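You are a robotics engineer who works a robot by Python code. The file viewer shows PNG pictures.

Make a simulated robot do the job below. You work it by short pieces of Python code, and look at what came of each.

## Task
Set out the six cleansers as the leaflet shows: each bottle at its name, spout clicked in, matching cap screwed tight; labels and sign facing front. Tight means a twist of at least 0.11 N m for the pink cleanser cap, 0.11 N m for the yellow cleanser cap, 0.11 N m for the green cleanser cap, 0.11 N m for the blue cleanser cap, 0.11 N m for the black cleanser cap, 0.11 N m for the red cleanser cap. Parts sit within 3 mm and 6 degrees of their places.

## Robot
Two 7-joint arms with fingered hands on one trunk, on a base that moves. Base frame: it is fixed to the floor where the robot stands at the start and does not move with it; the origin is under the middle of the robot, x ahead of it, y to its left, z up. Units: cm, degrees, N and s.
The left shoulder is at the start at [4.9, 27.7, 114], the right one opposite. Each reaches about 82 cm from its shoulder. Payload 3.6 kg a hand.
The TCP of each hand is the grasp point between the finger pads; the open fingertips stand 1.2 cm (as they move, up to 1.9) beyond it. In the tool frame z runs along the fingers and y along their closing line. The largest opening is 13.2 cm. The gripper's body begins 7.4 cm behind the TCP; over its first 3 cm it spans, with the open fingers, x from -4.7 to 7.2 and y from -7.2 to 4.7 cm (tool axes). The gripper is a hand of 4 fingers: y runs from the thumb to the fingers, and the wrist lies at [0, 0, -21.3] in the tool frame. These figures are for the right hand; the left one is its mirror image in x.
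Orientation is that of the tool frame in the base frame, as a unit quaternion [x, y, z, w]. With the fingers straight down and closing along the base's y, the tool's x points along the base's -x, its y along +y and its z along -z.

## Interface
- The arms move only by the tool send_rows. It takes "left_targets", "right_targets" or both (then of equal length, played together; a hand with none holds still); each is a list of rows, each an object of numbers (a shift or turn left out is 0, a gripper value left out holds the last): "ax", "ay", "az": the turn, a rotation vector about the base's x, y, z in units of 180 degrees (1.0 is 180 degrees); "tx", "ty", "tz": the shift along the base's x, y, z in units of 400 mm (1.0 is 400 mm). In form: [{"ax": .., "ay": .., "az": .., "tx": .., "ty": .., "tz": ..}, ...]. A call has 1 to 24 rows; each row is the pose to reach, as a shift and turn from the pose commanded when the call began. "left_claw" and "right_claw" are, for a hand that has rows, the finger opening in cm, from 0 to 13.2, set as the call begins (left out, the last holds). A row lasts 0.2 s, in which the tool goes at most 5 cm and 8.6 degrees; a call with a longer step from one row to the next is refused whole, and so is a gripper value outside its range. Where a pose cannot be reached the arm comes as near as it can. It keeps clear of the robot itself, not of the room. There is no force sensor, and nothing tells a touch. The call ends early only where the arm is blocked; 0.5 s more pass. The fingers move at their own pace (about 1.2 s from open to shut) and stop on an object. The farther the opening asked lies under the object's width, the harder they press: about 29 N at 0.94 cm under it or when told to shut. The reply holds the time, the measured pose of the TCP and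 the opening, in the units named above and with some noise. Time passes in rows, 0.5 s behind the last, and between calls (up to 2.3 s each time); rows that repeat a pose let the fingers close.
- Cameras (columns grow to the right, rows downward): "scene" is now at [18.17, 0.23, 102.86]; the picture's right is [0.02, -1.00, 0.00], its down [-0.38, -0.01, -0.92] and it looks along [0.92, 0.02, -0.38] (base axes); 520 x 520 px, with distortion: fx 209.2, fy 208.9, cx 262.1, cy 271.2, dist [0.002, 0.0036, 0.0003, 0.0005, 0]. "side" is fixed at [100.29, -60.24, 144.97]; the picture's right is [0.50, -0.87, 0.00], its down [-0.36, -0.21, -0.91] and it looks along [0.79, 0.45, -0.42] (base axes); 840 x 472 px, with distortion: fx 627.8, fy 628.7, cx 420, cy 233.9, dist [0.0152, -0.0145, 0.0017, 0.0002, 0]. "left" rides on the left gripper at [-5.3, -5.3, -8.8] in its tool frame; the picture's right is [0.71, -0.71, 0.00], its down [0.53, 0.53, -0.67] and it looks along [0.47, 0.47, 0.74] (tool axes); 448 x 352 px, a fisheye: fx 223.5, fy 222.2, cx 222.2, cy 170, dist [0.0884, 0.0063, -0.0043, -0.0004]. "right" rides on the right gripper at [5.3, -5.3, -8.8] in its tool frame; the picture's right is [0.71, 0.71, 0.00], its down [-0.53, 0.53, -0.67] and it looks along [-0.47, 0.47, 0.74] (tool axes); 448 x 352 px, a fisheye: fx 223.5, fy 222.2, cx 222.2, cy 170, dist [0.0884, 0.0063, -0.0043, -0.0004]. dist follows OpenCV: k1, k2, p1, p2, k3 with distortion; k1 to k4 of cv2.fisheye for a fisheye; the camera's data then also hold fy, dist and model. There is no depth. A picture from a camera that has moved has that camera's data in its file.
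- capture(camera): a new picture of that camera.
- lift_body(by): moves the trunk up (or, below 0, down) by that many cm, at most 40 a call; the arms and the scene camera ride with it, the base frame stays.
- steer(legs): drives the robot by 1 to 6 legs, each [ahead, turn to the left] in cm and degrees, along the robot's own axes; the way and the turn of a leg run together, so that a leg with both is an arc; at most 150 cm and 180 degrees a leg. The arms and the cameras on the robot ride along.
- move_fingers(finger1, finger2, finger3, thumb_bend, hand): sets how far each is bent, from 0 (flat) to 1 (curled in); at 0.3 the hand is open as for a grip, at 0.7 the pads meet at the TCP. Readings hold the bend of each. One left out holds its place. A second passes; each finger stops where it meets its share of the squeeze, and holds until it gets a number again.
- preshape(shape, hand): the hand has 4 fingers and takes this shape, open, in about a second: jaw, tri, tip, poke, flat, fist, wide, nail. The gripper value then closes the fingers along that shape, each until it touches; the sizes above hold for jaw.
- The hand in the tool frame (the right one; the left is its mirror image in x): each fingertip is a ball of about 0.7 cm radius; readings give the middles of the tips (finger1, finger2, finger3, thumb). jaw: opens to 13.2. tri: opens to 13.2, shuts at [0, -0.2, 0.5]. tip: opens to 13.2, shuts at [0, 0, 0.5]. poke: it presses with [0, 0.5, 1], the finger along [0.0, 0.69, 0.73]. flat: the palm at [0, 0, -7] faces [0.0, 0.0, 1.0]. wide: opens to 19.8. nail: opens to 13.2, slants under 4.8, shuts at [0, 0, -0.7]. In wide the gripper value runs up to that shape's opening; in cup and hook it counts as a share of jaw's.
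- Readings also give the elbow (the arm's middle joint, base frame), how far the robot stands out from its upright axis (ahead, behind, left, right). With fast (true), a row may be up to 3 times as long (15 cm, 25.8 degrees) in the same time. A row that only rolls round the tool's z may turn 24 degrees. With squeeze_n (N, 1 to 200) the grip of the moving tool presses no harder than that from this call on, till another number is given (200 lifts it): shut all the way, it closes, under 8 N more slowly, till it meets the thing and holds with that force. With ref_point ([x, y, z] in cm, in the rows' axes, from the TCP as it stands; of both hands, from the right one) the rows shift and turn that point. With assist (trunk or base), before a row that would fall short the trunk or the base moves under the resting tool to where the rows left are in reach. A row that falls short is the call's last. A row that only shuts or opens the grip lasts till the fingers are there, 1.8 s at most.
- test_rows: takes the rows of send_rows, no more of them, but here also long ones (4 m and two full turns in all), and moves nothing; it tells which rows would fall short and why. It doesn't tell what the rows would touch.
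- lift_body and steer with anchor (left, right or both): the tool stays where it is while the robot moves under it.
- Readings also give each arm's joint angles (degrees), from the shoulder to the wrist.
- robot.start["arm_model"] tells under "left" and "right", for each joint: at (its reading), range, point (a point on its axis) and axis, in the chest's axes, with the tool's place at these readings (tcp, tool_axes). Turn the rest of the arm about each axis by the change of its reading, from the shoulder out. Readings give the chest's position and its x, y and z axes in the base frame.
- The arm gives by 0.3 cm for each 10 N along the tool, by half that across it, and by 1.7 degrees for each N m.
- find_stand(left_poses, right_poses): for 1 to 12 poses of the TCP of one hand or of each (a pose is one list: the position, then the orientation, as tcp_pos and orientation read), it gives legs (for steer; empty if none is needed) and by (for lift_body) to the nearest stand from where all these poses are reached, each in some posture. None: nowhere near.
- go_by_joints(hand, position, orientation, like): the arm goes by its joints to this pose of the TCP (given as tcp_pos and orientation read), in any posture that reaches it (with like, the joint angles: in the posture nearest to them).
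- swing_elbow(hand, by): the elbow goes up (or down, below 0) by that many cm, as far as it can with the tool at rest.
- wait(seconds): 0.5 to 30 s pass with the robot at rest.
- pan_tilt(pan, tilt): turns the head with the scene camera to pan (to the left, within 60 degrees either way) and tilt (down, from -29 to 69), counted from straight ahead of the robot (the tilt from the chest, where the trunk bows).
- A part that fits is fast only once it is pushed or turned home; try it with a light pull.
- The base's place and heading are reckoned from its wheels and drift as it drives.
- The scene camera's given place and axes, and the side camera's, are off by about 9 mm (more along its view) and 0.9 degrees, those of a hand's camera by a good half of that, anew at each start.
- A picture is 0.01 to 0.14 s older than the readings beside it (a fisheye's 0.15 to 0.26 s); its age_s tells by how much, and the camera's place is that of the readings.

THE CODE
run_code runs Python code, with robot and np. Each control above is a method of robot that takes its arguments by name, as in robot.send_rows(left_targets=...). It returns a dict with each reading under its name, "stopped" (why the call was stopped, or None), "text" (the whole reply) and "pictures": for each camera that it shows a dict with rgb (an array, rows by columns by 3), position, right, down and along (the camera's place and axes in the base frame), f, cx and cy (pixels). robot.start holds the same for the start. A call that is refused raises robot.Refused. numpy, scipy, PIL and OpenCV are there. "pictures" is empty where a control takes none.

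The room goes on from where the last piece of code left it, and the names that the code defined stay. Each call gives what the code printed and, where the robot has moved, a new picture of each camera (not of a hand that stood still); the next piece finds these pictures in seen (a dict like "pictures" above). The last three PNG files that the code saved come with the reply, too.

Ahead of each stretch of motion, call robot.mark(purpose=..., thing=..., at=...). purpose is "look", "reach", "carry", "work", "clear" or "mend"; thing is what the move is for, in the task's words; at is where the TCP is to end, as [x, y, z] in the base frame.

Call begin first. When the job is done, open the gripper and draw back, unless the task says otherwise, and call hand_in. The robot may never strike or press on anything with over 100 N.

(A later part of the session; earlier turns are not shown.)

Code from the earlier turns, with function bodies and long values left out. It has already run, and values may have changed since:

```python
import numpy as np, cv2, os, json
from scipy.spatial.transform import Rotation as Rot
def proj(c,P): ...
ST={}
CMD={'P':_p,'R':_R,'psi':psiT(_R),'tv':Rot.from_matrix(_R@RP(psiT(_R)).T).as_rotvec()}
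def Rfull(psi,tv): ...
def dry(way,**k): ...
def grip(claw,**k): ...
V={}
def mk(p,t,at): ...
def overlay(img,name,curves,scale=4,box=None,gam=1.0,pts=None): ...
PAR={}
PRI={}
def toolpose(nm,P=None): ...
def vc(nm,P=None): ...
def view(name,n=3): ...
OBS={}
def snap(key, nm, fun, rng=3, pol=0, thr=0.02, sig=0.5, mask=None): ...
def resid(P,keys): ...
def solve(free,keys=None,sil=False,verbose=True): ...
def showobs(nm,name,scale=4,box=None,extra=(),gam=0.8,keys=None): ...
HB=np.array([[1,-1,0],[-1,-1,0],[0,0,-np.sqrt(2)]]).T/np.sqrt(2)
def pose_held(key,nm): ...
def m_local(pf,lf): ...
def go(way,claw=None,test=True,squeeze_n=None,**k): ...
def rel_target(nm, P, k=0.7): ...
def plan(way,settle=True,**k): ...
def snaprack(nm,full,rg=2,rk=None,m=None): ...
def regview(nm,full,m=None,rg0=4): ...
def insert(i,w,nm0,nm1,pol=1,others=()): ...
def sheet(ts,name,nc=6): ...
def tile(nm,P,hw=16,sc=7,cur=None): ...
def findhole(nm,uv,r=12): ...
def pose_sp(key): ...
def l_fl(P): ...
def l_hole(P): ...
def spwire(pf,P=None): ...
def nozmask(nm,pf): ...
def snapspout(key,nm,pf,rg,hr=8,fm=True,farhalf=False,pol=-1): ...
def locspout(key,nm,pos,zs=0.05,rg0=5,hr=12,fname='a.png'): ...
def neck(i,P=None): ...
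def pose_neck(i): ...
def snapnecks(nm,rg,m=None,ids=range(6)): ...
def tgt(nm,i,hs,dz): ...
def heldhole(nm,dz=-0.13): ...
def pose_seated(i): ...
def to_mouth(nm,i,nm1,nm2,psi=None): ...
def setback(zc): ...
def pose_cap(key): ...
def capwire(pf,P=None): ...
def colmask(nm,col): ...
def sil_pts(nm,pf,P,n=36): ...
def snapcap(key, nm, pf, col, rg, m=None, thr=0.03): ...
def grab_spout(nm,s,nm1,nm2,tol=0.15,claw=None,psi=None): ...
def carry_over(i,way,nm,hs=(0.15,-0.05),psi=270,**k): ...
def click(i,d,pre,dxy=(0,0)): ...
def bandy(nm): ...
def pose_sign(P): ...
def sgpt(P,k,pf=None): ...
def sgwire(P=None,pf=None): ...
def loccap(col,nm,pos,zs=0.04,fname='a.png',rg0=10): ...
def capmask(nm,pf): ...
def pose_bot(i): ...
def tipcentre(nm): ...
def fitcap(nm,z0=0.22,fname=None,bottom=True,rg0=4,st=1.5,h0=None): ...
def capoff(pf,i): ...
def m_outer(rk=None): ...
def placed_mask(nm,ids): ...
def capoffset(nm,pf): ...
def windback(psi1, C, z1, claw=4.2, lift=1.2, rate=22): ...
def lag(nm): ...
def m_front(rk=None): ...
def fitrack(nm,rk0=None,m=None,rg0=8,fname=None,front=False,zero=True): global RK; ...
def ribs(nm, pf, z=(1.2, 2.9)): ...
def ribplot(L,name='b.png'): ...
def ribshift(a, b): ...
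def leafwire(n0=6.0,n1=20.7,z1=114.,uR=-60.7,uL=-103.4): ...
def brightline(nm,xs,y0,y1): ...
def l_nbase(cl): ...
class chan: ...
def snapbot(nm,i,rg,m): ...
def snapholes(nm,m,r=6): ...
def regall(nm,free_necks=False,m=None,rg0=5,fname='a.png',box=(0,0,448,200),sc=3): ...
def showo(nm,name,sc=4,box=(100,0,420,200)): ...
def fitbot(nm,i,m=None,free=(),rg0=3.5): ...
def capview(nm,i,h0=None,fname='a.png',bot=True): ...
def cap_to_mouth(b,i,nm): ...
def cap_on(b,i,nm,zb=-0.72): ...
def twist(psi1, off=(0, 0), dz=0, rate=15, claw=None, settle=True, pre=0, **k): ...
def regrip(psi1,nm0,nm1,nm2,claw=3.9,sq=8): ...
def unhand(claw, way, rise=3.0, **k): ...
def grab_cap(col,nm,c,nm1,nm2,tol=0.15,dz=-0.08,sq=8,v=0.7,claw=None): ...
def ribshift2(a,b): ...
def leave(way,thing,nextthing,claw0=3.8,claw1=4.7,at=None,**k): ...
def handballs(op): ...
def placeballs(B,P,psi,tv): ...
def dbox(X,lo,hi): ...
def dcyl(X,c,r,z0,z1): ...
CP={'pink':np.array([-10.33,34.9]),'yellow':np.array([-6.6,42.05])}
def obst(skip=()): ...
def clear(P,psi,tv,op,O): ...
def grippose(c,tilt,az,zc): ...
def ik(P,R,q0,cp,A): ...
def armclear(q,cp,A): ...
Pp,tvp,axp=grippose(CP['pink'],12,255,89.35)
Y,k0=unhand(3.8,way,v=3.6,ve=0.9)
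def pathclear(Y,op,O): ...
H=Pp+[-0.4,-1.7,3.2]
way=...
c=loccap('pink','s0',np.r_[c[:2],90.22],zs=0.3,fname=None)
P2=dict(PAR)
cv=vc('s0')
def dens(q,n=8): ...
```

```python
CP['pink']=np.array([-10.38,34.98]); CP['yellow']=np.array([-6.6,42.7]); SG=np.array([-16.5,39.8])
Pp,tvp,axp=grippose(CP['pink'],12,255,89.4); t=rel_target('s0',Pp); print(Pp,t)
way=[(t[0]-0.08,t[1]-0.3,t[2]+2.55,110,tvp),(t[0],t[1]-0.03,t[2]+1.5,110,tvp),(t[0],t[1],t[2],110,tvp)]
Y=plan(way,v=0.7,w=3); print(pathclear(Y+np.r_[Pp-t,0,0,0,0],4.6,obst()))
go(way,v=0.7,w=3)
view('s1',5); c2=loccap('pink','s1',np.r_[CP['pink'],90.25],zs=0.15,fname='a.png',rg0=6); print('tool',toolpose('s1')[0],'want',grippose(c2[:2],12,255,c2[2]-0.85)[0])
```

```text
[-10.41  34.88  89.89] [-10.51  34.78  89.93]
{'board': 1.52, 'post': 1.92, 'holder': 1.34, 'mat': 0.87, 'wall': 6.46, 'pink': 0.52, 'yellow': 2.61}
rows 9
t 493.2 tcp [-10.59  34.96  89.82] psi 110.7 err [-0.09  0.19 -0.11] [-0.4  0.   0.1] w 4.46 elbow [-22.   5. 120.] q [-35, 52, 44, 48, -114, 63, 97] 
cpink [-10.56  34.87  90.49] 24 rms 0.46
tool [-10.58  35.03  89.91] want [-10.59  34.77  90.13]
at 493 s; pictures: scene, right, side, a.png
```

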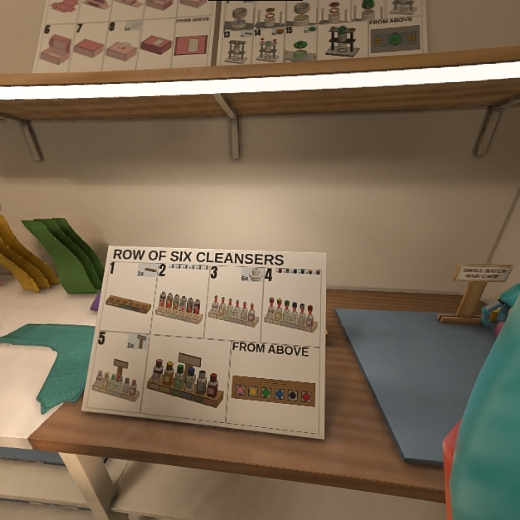

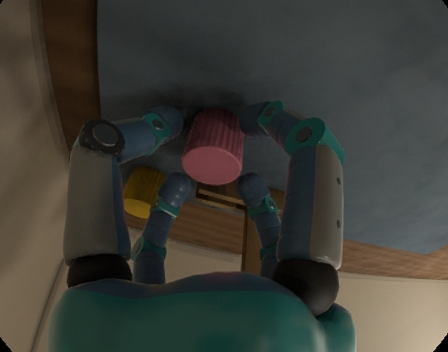

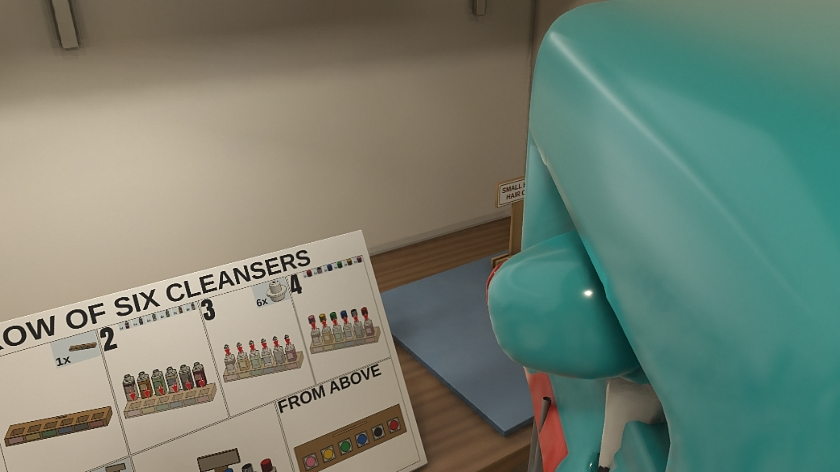

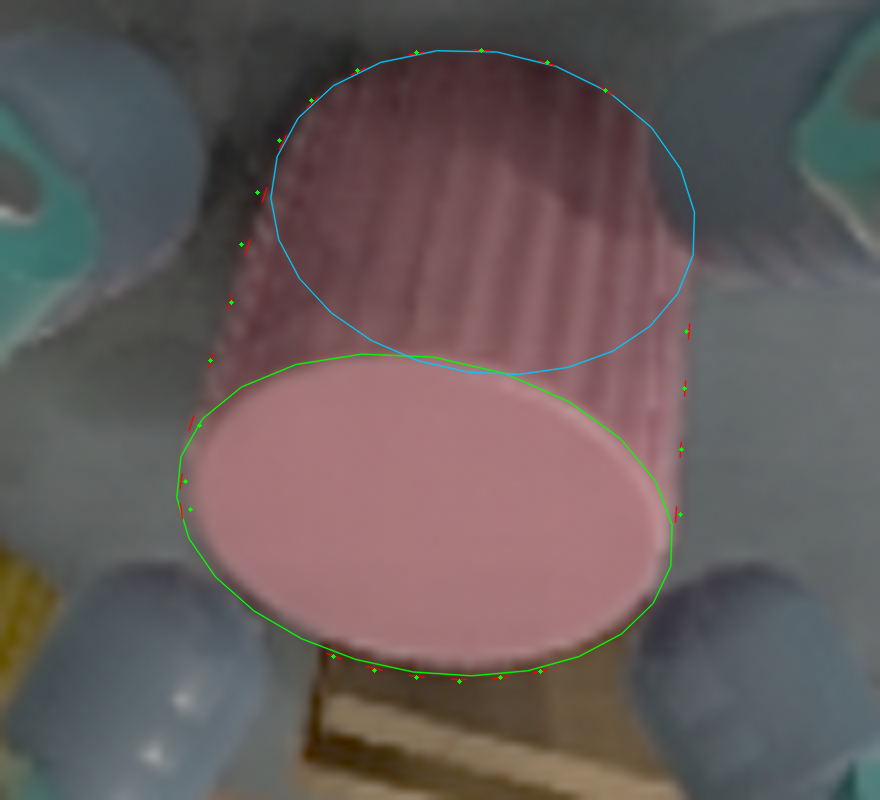

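```python
grip(0,squeeze_n=8); print(ST['right_fingertips'])
view('s2',6)
from scipy.optimize import least_squares
def h_from(nm,p,R):
    def f(h):
        P=dict(PAR); P['h_t']=np.r_[h,0]; q,Q=pose_held('h_t',nm)(P); return np.r_[q-p,(Q[:,2]-R[:,2])*10]
    return np.r_[least_squares(f,np.zeros(5)).x,0]
h0=h_from('s2',np.r_[toolpose('s2')[0][:2]+[0.03,0.1],90.25],np.eye(3)); print(h0)
pf=fitcap('s2',h0=h0,st=4,fname='a.png',rg0=6); p,R=pf(PAR); print(p,R[:,2])
```

```text
t 494.7 tcp [-10.42  34.98  89.84] psi 110.7 err [ 0.08  0.21 -0.09] [-0.4  0.   0.1] w 2.51 elbow [-23.   5. 120.] q [-35, 52, 44, 48, -114, 63, 97] 
[[2.23, 0.03, 0.51], [0.02, 2.2, 0.51], [-1.9, 0.01, 0.49], [0.0, -1.78, 0.53]]
[-0.15  0.11  0.41 -6.69 -9.51  0.  ]
h_s2 [-0.26 -0.13  0.55 -5.12 -7.17] tips [-0.03 -0.27] [('ct', 21, 0.3), ('cn', 9, 0.2), ('cb', 2, 0.2)]
[-10.68  35.15  90.37] [-0.01 -0.05  1.  ]
at 495 s; pictures: scene, right, side, a.png
```

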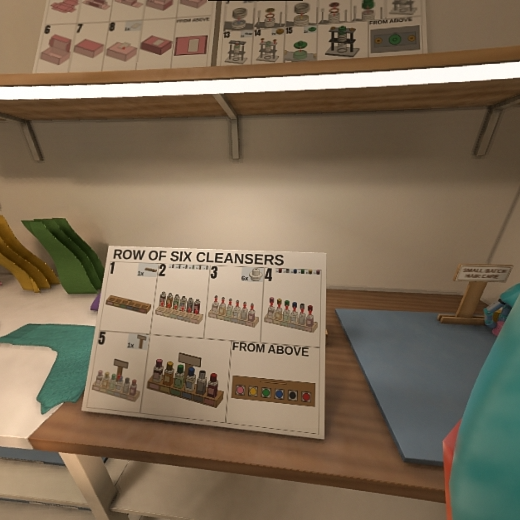

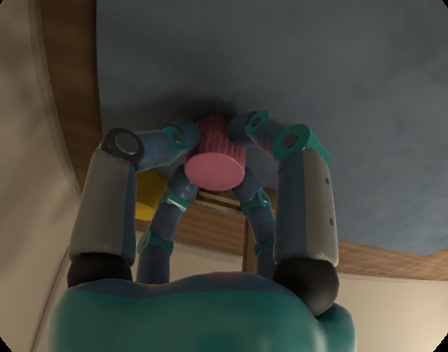

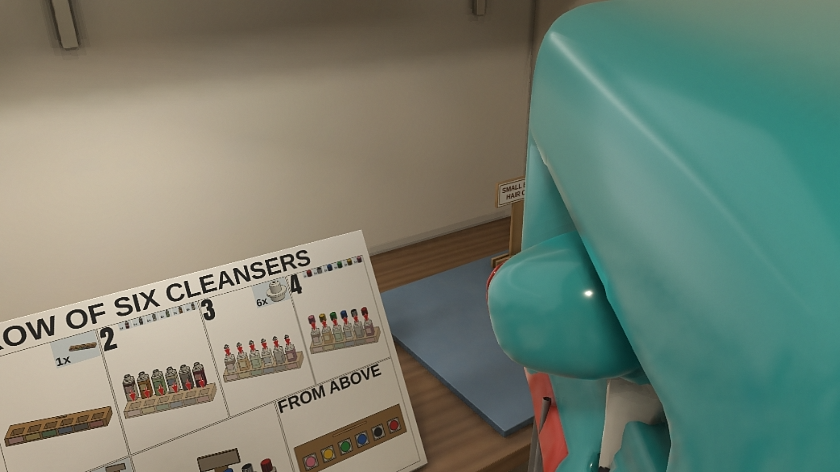

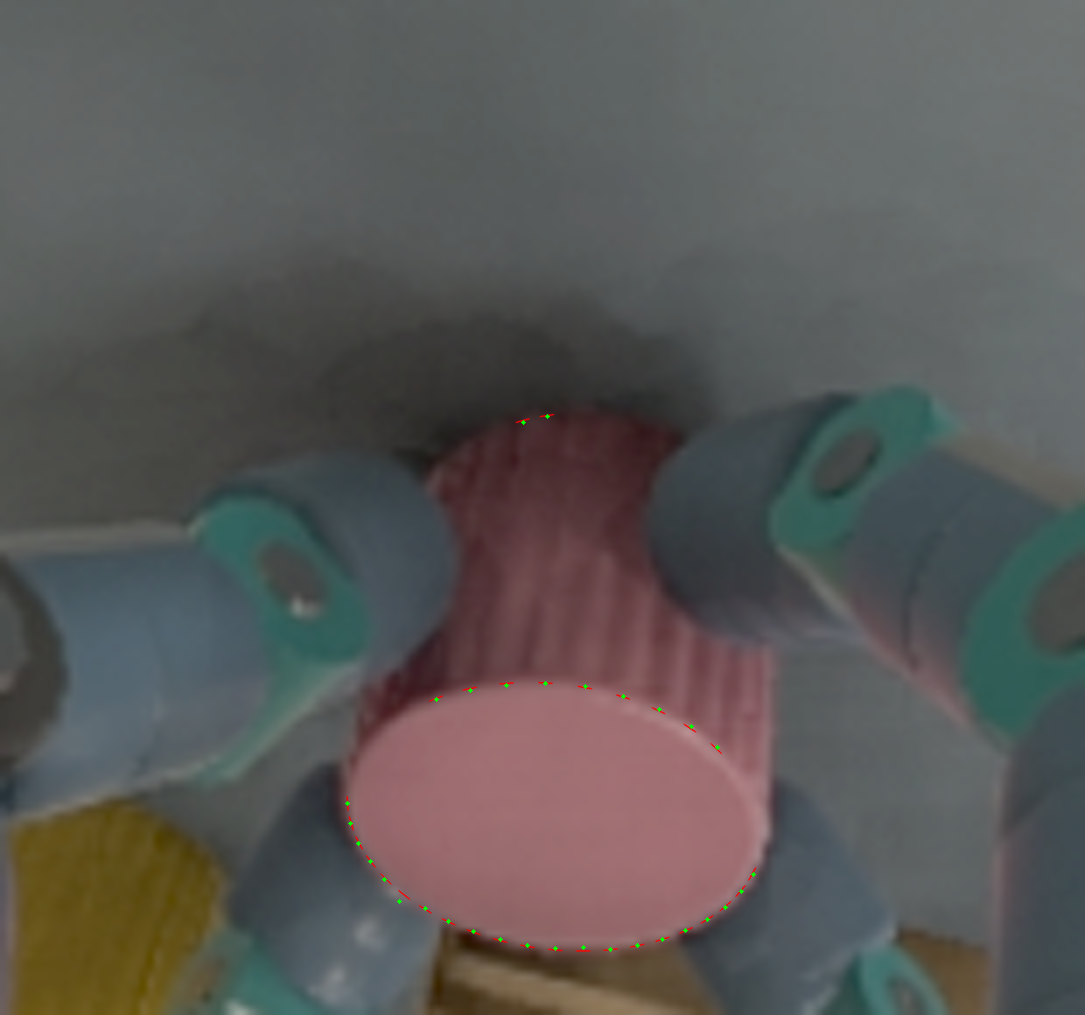

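```python
def tv_level(h,psi):
    a=HB@Rot.from_rotvec(np.radians(h[3:])).as_matrix()[:,2]
    return np.r_[least_squares(lambda t:(Rfull(psi,np.r_[t,0])@a)[:2],np.zeros(2)).x,0]
def tcp_for(h,psi,tv,bottom):
    R=Rfull(psi,tv)@HB; return np.array(bottom)-R@(h[:3]-Rot.from_rotvec(np.radians(h[3:])).as_matrix()@[0,0,PAR['capd'][1]])
hp=PAR['h_s2'].copy(); L=lambda psi:tv_level(hp,psi)
e=tcp_for(hp,268,L(268),neck(0)+[-0.05,0.2,2.3]); print(e,np.degrees(L(268)))
P=CMD['P']
way=[(P[0]-0.1,P[1]-0.35,P[2]+1.8,110,tvp),(-12.5,31.8,94.3,112,tvp),(-26,29.5,99.8,126,L(126)),(-46,30.7,105.0,165,L(165)),(-60,31.1,105.6,200,L(200)),(-84,31.3,105.4,257,L(257)),(e[0]+0.7,e[1],e[2]+0.9,267,L(267)),(e[0],e[1],e[2],268,L(268))]
Y=plan(way,v=4.0,vs=0.8,ve=0.8); print(len(Y),pathclear(Y[:12],3.3,obst(['pink'])),dry(way,v=4.0,vs=0.8,ve=0.8))
```

```text
[-91.89  31.57 103.7 ] [-6.99  5.36  0.  ]
33 {'board': 1.75, 'post': 2.25, 'holder': 2.0, 'mat': 1.76, 'wall': 6.9, 'yellow': 3.55} every row is in reach
at 495 s; pictures: scene, side
```

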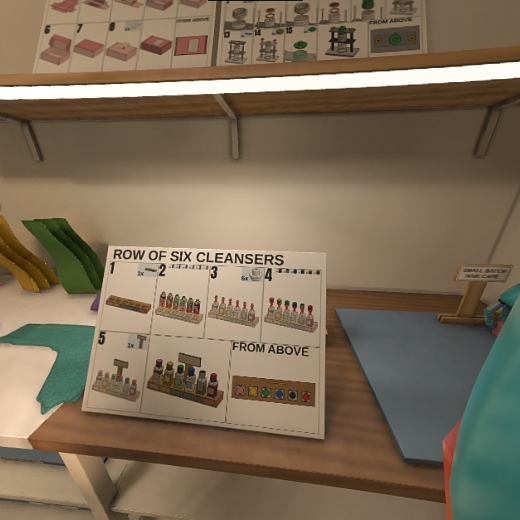

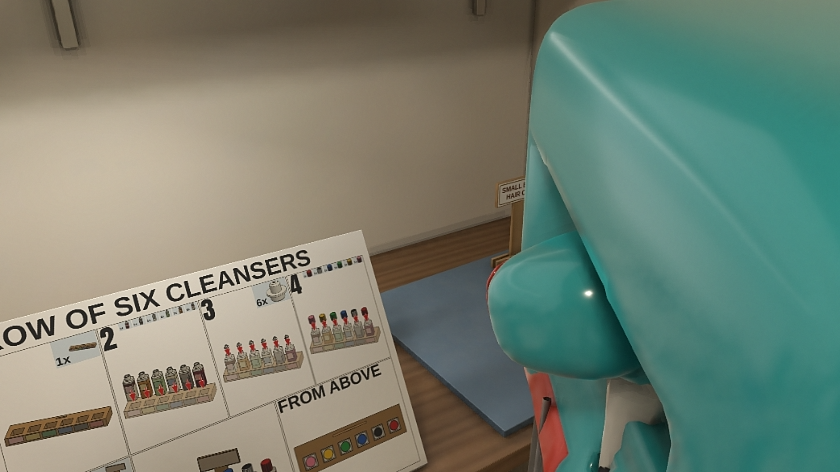

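```python
mk('carry','pink cleanser cap',(neck(0)[0],neck(0)[1],100.5))
go(way,v=4.0,vs=0.8,ve=0.8)
i=0; nm='s3'
view(nm,6); pf=fitcap(nm,h0=hp,st=4,rg0=6); regall(nm,m=capmask(nm,pf)); fitbot(nm,i); b=capoff(pf,i); print('axis',np.degrees(pf(PAR)[1][:2,2]))
showo(nm,'a.png',4,(90,10,370,220))
```

```text
rows 33
t 502.4 tcp [-92.08  31.69 103.71] psi 268.5 err [-0.19  0.11  0.01] [ 0.3 -0.   0.1] w 2.61 elbow [-65.  19. 126.] q [62, 37, -39, 42, -112, 89, 21] 
h_s3 [-0.24 -0.13  0.57 -4.61 -5.85] tips [-0.06 -0.25] [('ct', 21, 0.1), ('cn', 9, 0.1), ('cb', 8, 0.2)]
s3 view [ 0.16 -0.22 -0.03 -0.03 -0.03 -0.13] [('outer', 17, 0.1), ('slot', 12, 0.1)]
N 0 [ 0.06 -0.03  0.  ] [0.05] [('t.b2', 7, 0.2), ('t.v-1', 12, 0.4), ('t.v1', 12, 0.3), ('t.n', 13, 0.1)]
cap bottom - neck [-0.18 -0.05  2.34] top [-0.16  0.01  5.49]
axis [0.41 1.05]
at 502 s; pictures: scene, right, side, a.png
```

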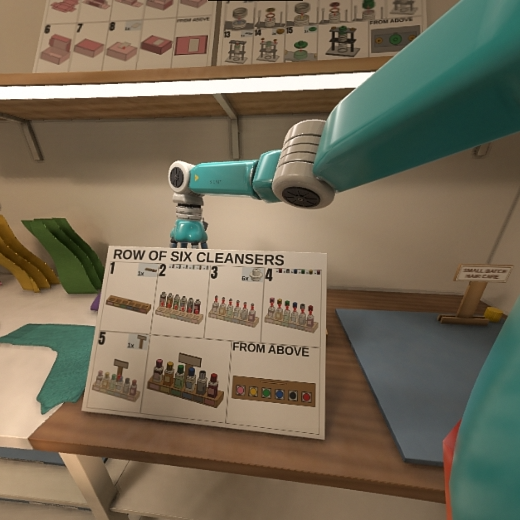

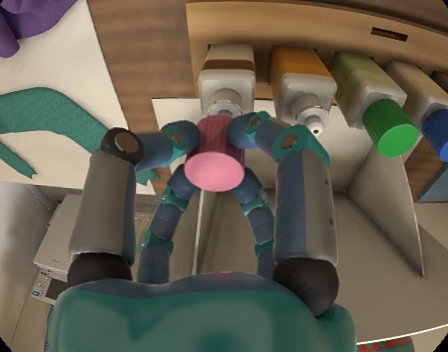

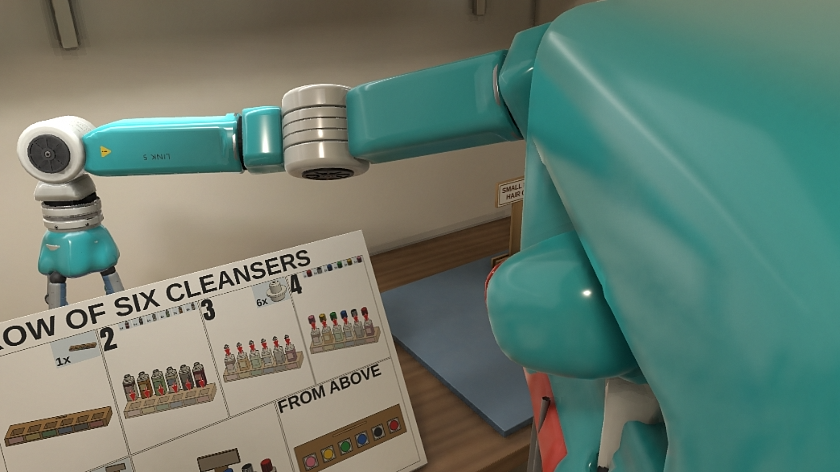

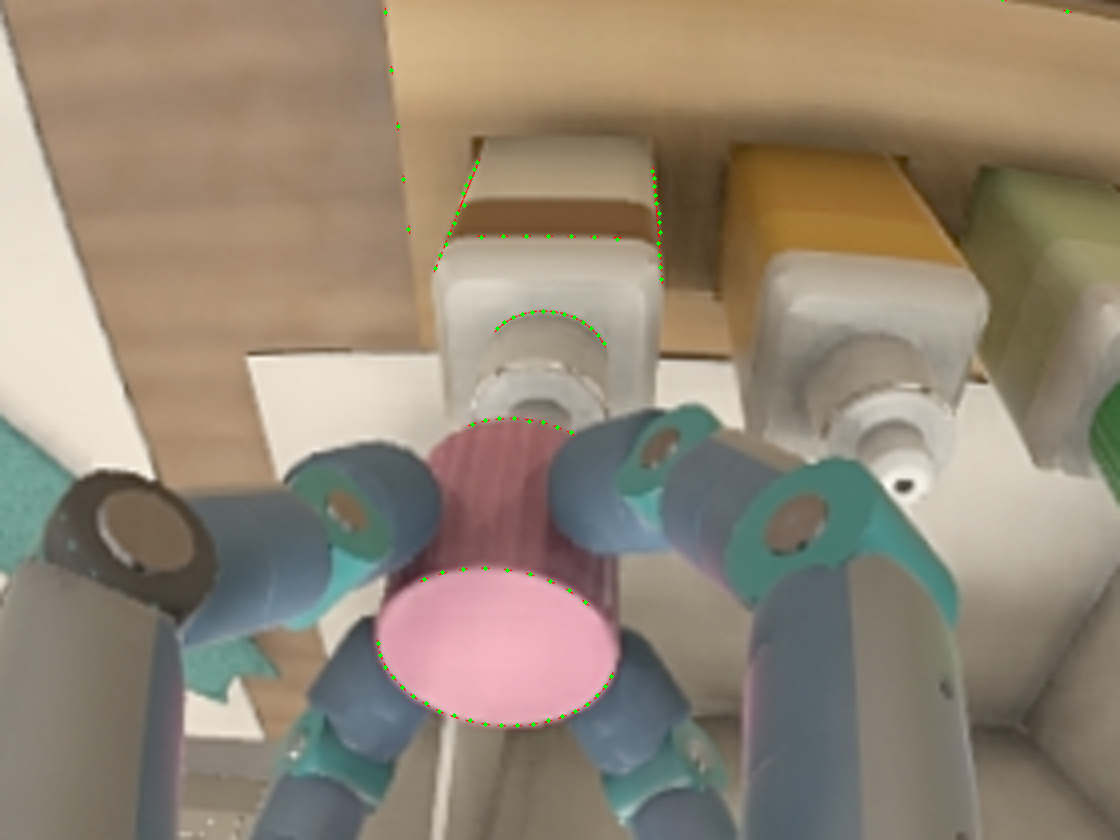

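```python
def capview2(nm,i,h,n=6):
    view(nm,n); pf=fitcap(nm,h0=h,st=3,rg0=4); regall(nm,m=capmask(nm,pf)); fitbot(nm,i); b=capoff(pf,i); print('axis',np.degrees(pf(PAR)[1][:2,2]))
    showo(nm,'a.png',6,(130,30,330,200)); return pf,b
hp=PAR['h_s3'].copy(); P=CMD['P']; t=P-b+[0,0,0.55]; psi=CMD['psi']; tv=CMD['tv']
go([(t[0],t[1],t[2]+0.8,psi,tv),(t[0],t[1],t[2],psi,tv)],v=0.5,w=2)
pf,b=capview2('s4',0,hp)
```

```text
rows 6
t 504.1 tcp [-91.67  31.86 101.77] psi 268.5 err [ 0.03  0.24 -0.14] [ 0.3 -0.   0.1] w 2.57 elbow [-66.  19. 125.] q [61, 36, -40, 40, -112, 87, 20] 
h_s4 [-0.24 -0.12  0.57 -4.89 -5.29] tips [-0.06 -0.25] [('ct', 21, 0.1), ('cn', 9, 0.2), ('cb', 8, 0.2)]
s4 view [ 0.14 -0.2  -0.03 -0.02 -0.01 -0.08] [('outer', 20, 0.1), ('slot', 12, 0.1)]
N 0 [ 0.05 -0.04  0.  ] [0.08] [('t.b2', 7, 0.1), ('t.v-1', 12, 0.5), ('t.v1', 12, 0.4), ('t.n', 13, 0.2)]
cap bottom - neck [0.01 0.01 0.46] top [0.01 0.11 3.6 ]
axis [0.1  1.71]
at 504 s; pictures: scene, right, side, a.png
```

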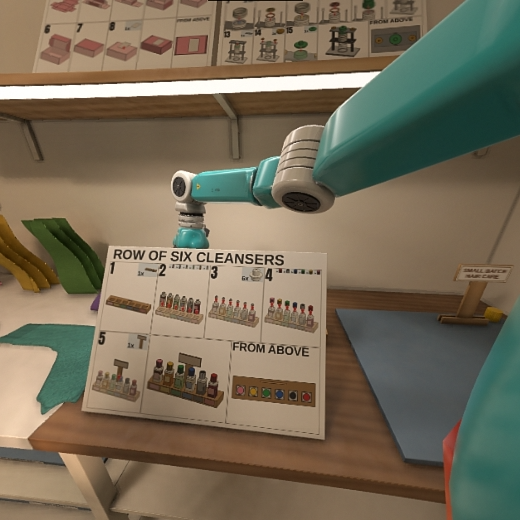

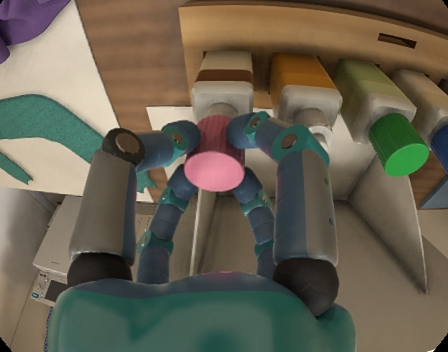

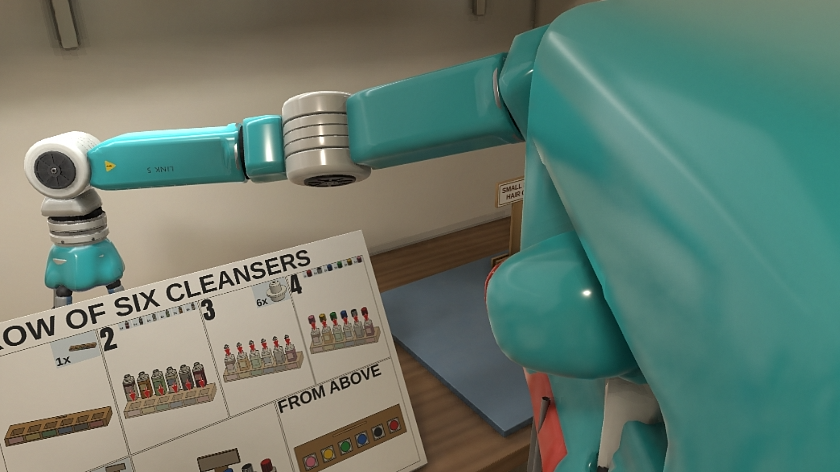

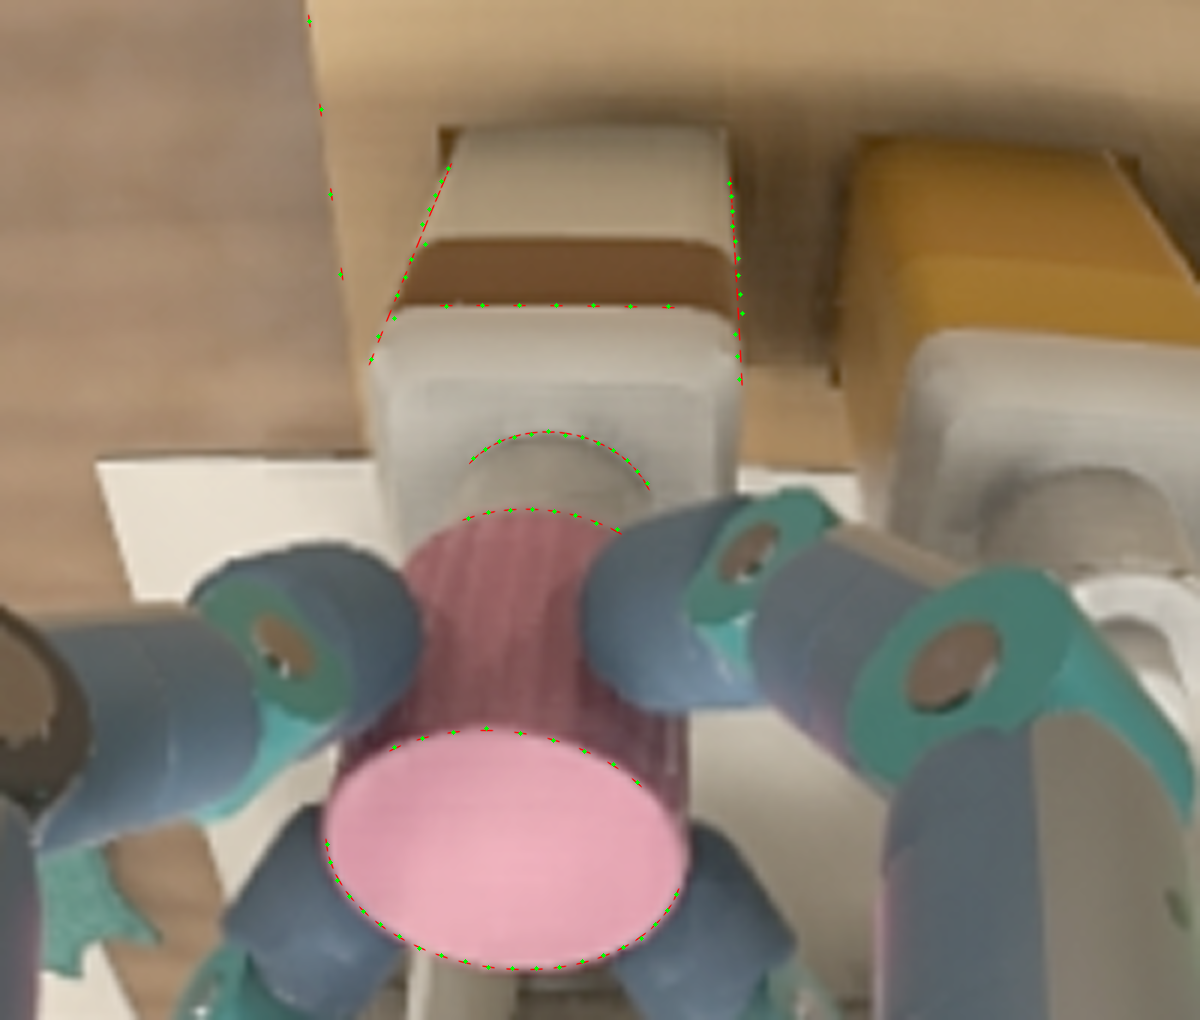

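```python
hp=PAR['h_s4'].copy(); P=CMD['P']; psi=CMD['psi']; tv=CMD['tv']; tv2=tv*0.92
x,y=P[:2]-b[:2]-[0,0.04]
go([(x,y,P[2]-0.1,psi,tv),(x,y,P[2]-b[2]-0.9,psi,tv2)],v=0.33,w=2)
view('s5',5); pf=fitcap('s5',h0=hp,st=3); regall('s5',m=capmask('s5',pf)); b=capoff(pf,0); print('axis',np.degrees(pf(PAR)[1][:2,2])); showo('s5','a.png',6,(130,30,330,200))
```

```text
rows 7
t 506.0 tcp [-91.99  31.84 101.12] psi 268.4 err [-0.27  0.27  0.58] [-0.   0.   0.2] w 2.69 elbow [-66.  19. 125.] q [62, 34, -40, 37, -112, 86, 18] 
h_s5 [ -0.39   0.06   0.75 -11.97  -8.53] tips [-0.17 -0.19] [('ct', 21, 0.2), ('cn', 9, 0.3), ('cb', 7, 0.3)]
s5 view [ 0.04 -0.16 -0.03 -0.02  0.   -0.03] [('outer', 20, 0.1), ('slot', 12, 0.1)]
cap bottom - neck [-0.07  0.04  0.05] top [-0.47 -0.05  3.17]
axis [-7.2  -1.71]
at 506 s; pictures: scene, right, side, a.png
```

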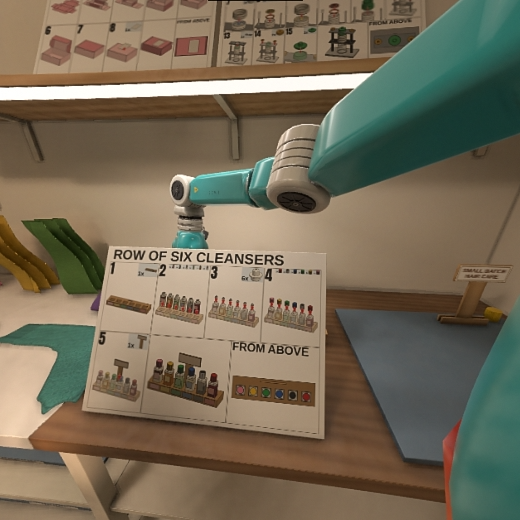

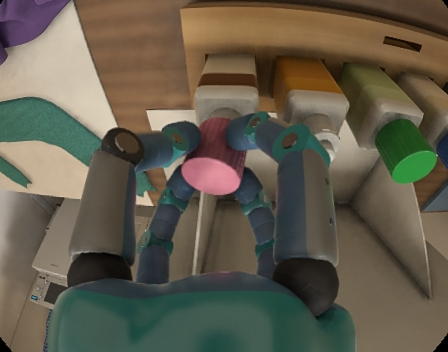

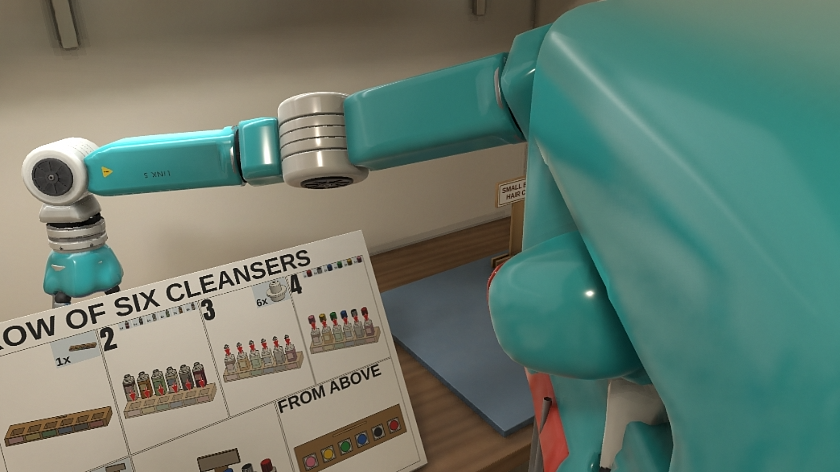

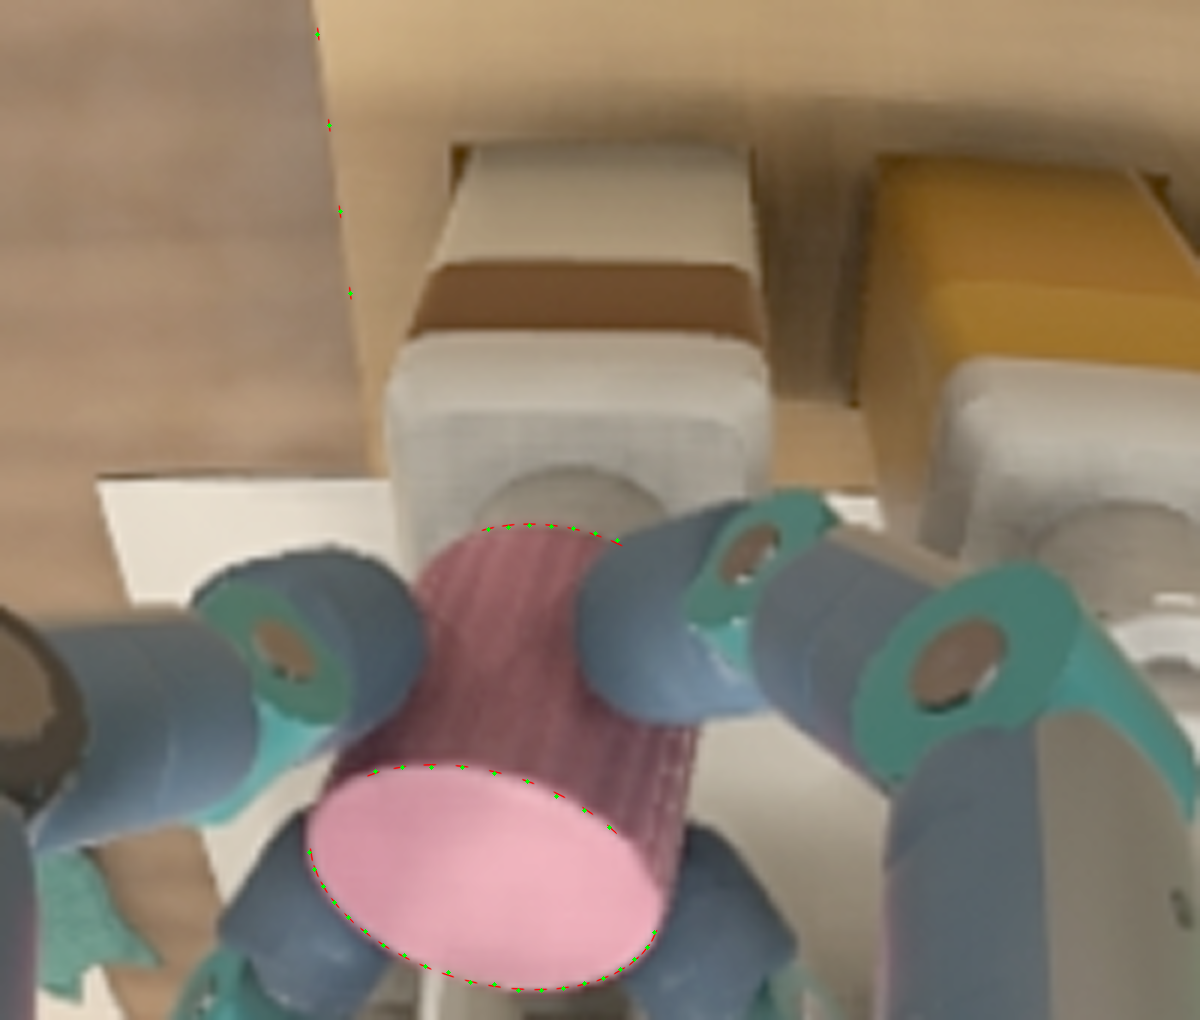

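```python
mk('mend','pink cleanser cap',(neck(0)[0],neck(0)[1],100.5))
P=CMD['P']; psi=CMD['psi']; tv=CMD['tv']; h5=PAR['h_s5'].copy()
tvn=0.5*(tv+tv_level(h5,psi))
go([(P[0],P[1],101.2,psi,tv),(P[0]+0.05,P[1],101.75,psi,tvn)],v=0.5,w=2)
pf,b=capview2('s6',0,h5)
```

```text
rows 6
t 507.7 tcp [-91.71  31.74 101.73] psi 268.5 err [-0.05  0.17 -0.02] [ 0.1  0.1 -0.1] w 2.52 elbow [-63.  20. 124.] q [58, 38, -38, 45, -110, 85, 21] 
h_s6 [-0.25 -0.11  0.59 -6.01 -5.18] tips [-0.05 -0.25] [('ct', 21, 0.2), ('cn', 9, 0.3), ('cb', 7, 0.4)]
s6 view [ 0.08 -0.18  0.07 -0.02 -0.03 -0.09] [('outer', 19, 0.1), ('slot', 12, 0.1)]
N 0 [ 0.   -0.07  0.01] [-0.76] [('t.b2', 7, 0.2), ('t.v-1', 12, 0.6), ('t.v1', 12, 0.4), ('t.n', 13, 0.2)]
cap bottom - neck [-0.05 -0.02  0.36] top [0.08 0.1  3.5 ]
axis [2.38 2.29]
at 508 s; pictures: scene, right, side, a.png
```

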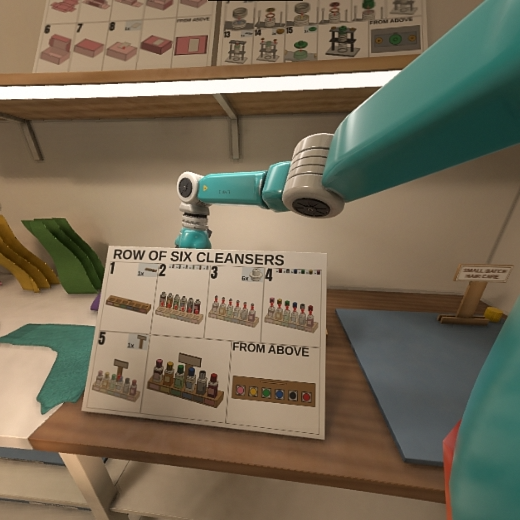

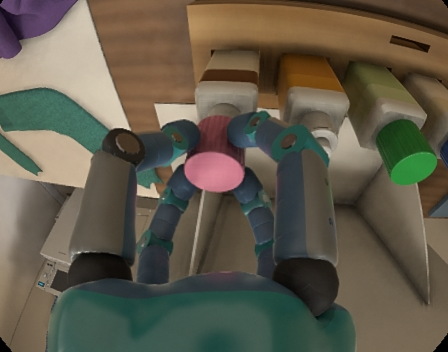

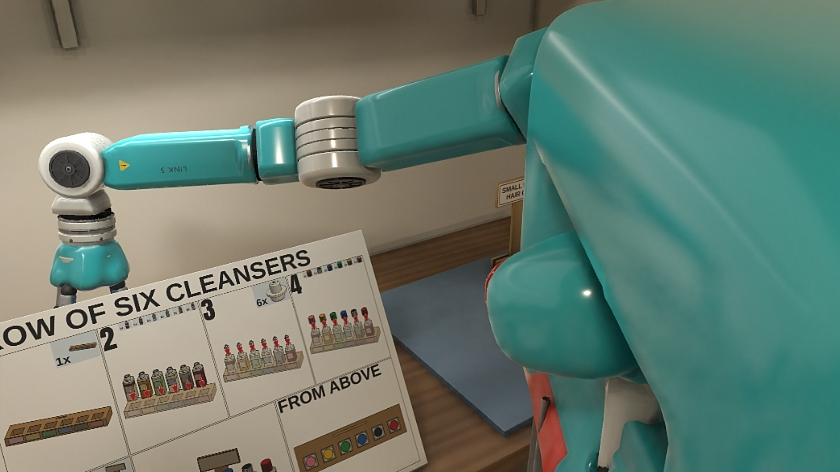

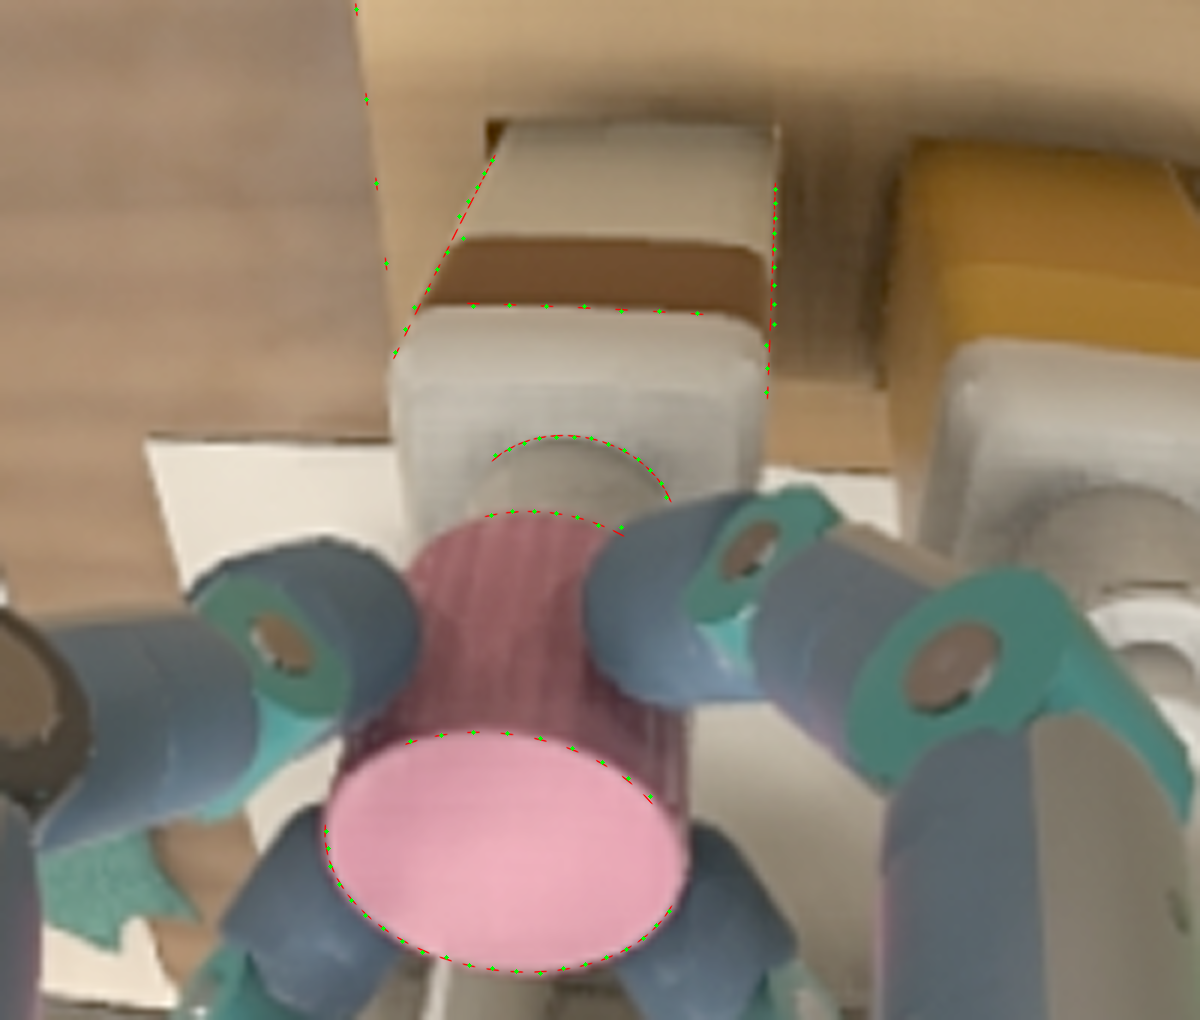

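```python
def finecap(nm,lo=-30,hi=30,col='pink',fname='a.png'):
    key='h_'+nm; pf=pose_held(key,nm); PRI[key][0][:]=PAR[key]; PRI[key][1][:5]=[.2,.2,.2,4,4]
    p,R=pf(PAR); cl=R.T@(vc(nm)['position']-p); a0=np.arctan2(cl[1],cl[0]); al=np.arccos(1.62/np.hypot(*cl[:2]))
    def arc(deg):
        ang=a0+np.radians(deg); O=np.c_[np.cos(ang),np.sin(ang),0*ang]; Tn=np.c_[-np.sin(ang),np.cos(ang),0*ang]
        return m_local(pf,lambda P:(O*P['capd'][0]-[0,0,P['capd'][1]],O,Tn))
    for rg in (2,1.5):
        snap('cb',nm,arc(np.linspace(lo,hi,16)),rg,0,thr=0.012,sig=0.4); ks=[(nm,k) for k in ('ct','cn','cb')]; solve([key],ks,verbose=False)
    print(key,PAR[key][:5],[(k[1],len(r),round(float(np.sqrt(np.mean(r**2)))*OBS[k][4],2)) for k,r in zip(ks,resid(PAR,ks)) if len(r)])
    if fname: showobs(nm,fname,12,(170,85,265,200),gam=0.8,extra=[(proj(vc(nm),q),k) for q,k in capwire(pf)])
    return pf
for nm in ('s4','s6'):
    pf=finecap(nm,-52,18); capoff(pf,0); print('axis',np.degrees(pf(PAR)[1][:2,2]))
```

```text
h_s4 [-0.24 -0.12  0.57 -4.78 -5.28] [('ct', 21, 0.14), ('cn', 9, 0.16), ('cb', 10, 0.47)]
cap bottom - neck [0.05 0.05 0.45] top [0.07 0.14 3.6 ]
axis [0.21 1.71]
h_s6 [-0.24 -0.12  0.59 -5.35 -5.08] [('ct', 21, 0.14), ('cn', 9, 0.14), ('cb', 9, 0.07)]
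cap bottom - neck [-0.07 -0.01  0.37] top [0.09 0.12 3.51]
axis [3.04 2.36]
at 508 s; pictures: a.png
```

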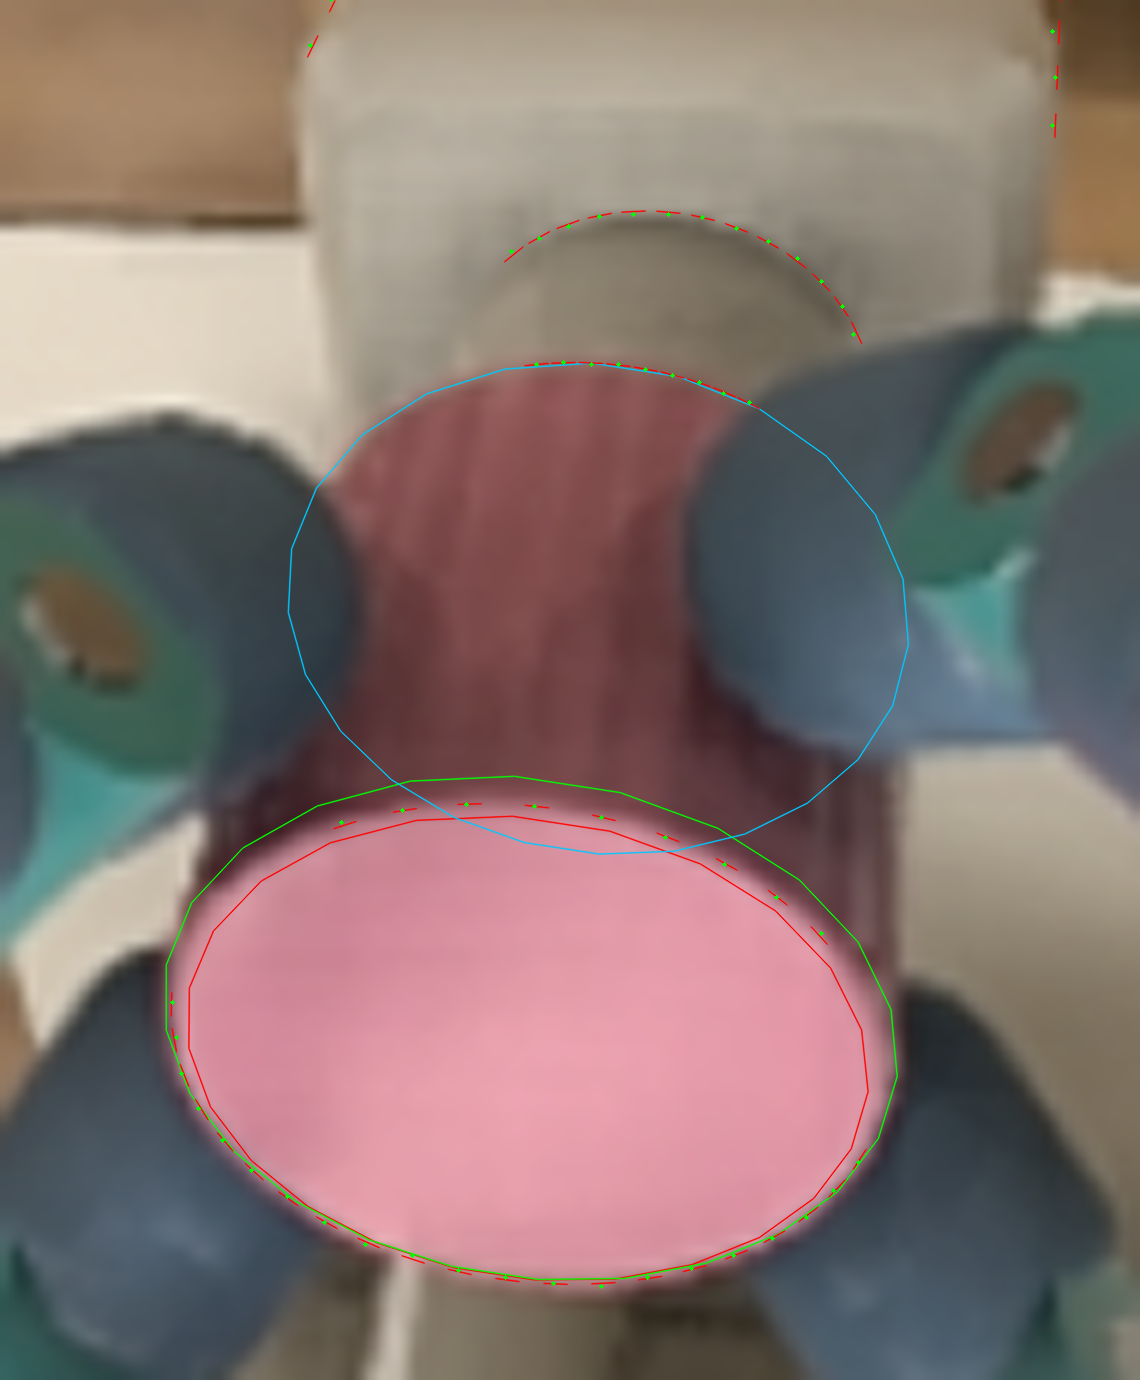

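```python
h6=PAR['h_s6'].copy(); P=CMD['P']; psi=CMD['psi']; tv=CMD['tv']
go([(P[0]+0.13,P[1],P[2]-0.03,psi,tv),(P[0]+0.13,P[1],P[2]-0.45,psi,tv)],v=0.2,w=2)
pf,b=capview2('s7',0,h6)
```

```text
rows 5
t 509.2 tcp [-91.61  31.77 101.4 ] psi 268.6 err [-0.08  0.2   0.1 ] [0.2 0.2 0.1] w 2.63 elbow [-63.  20. 124.] q [58, 38, -38, 45, -110, 85, 21] 
h_s7 [-0.33 -0.09  0.7  -6.14 -7.35] tips [-0.13 -0.26] [('ct', 21, 0.1), ('cn', 9, 0.2), ('cb', 8, 0.6)]
s7 view [-0.09 -0.24  0.08 -0.02  0.01 -0.02] [('outer', 19, 0.2), ('slot', 12, 0.1)]
N 0 [ 0.02 -0.01  0.  ] [-0.66] [('t.b2', 7, 0.3), ('t.v-1', 11, 0.6), ('t.v1', 12, 0.4), ('t.n', 13, 0.1)]
cap bottom - neck [ 0.02 -0.04  0.2 ] top [ 0.13 -0.04  3.34]
axis [2.11 0.09]
at 509 s; pictures: scene, right, side, a.png
```

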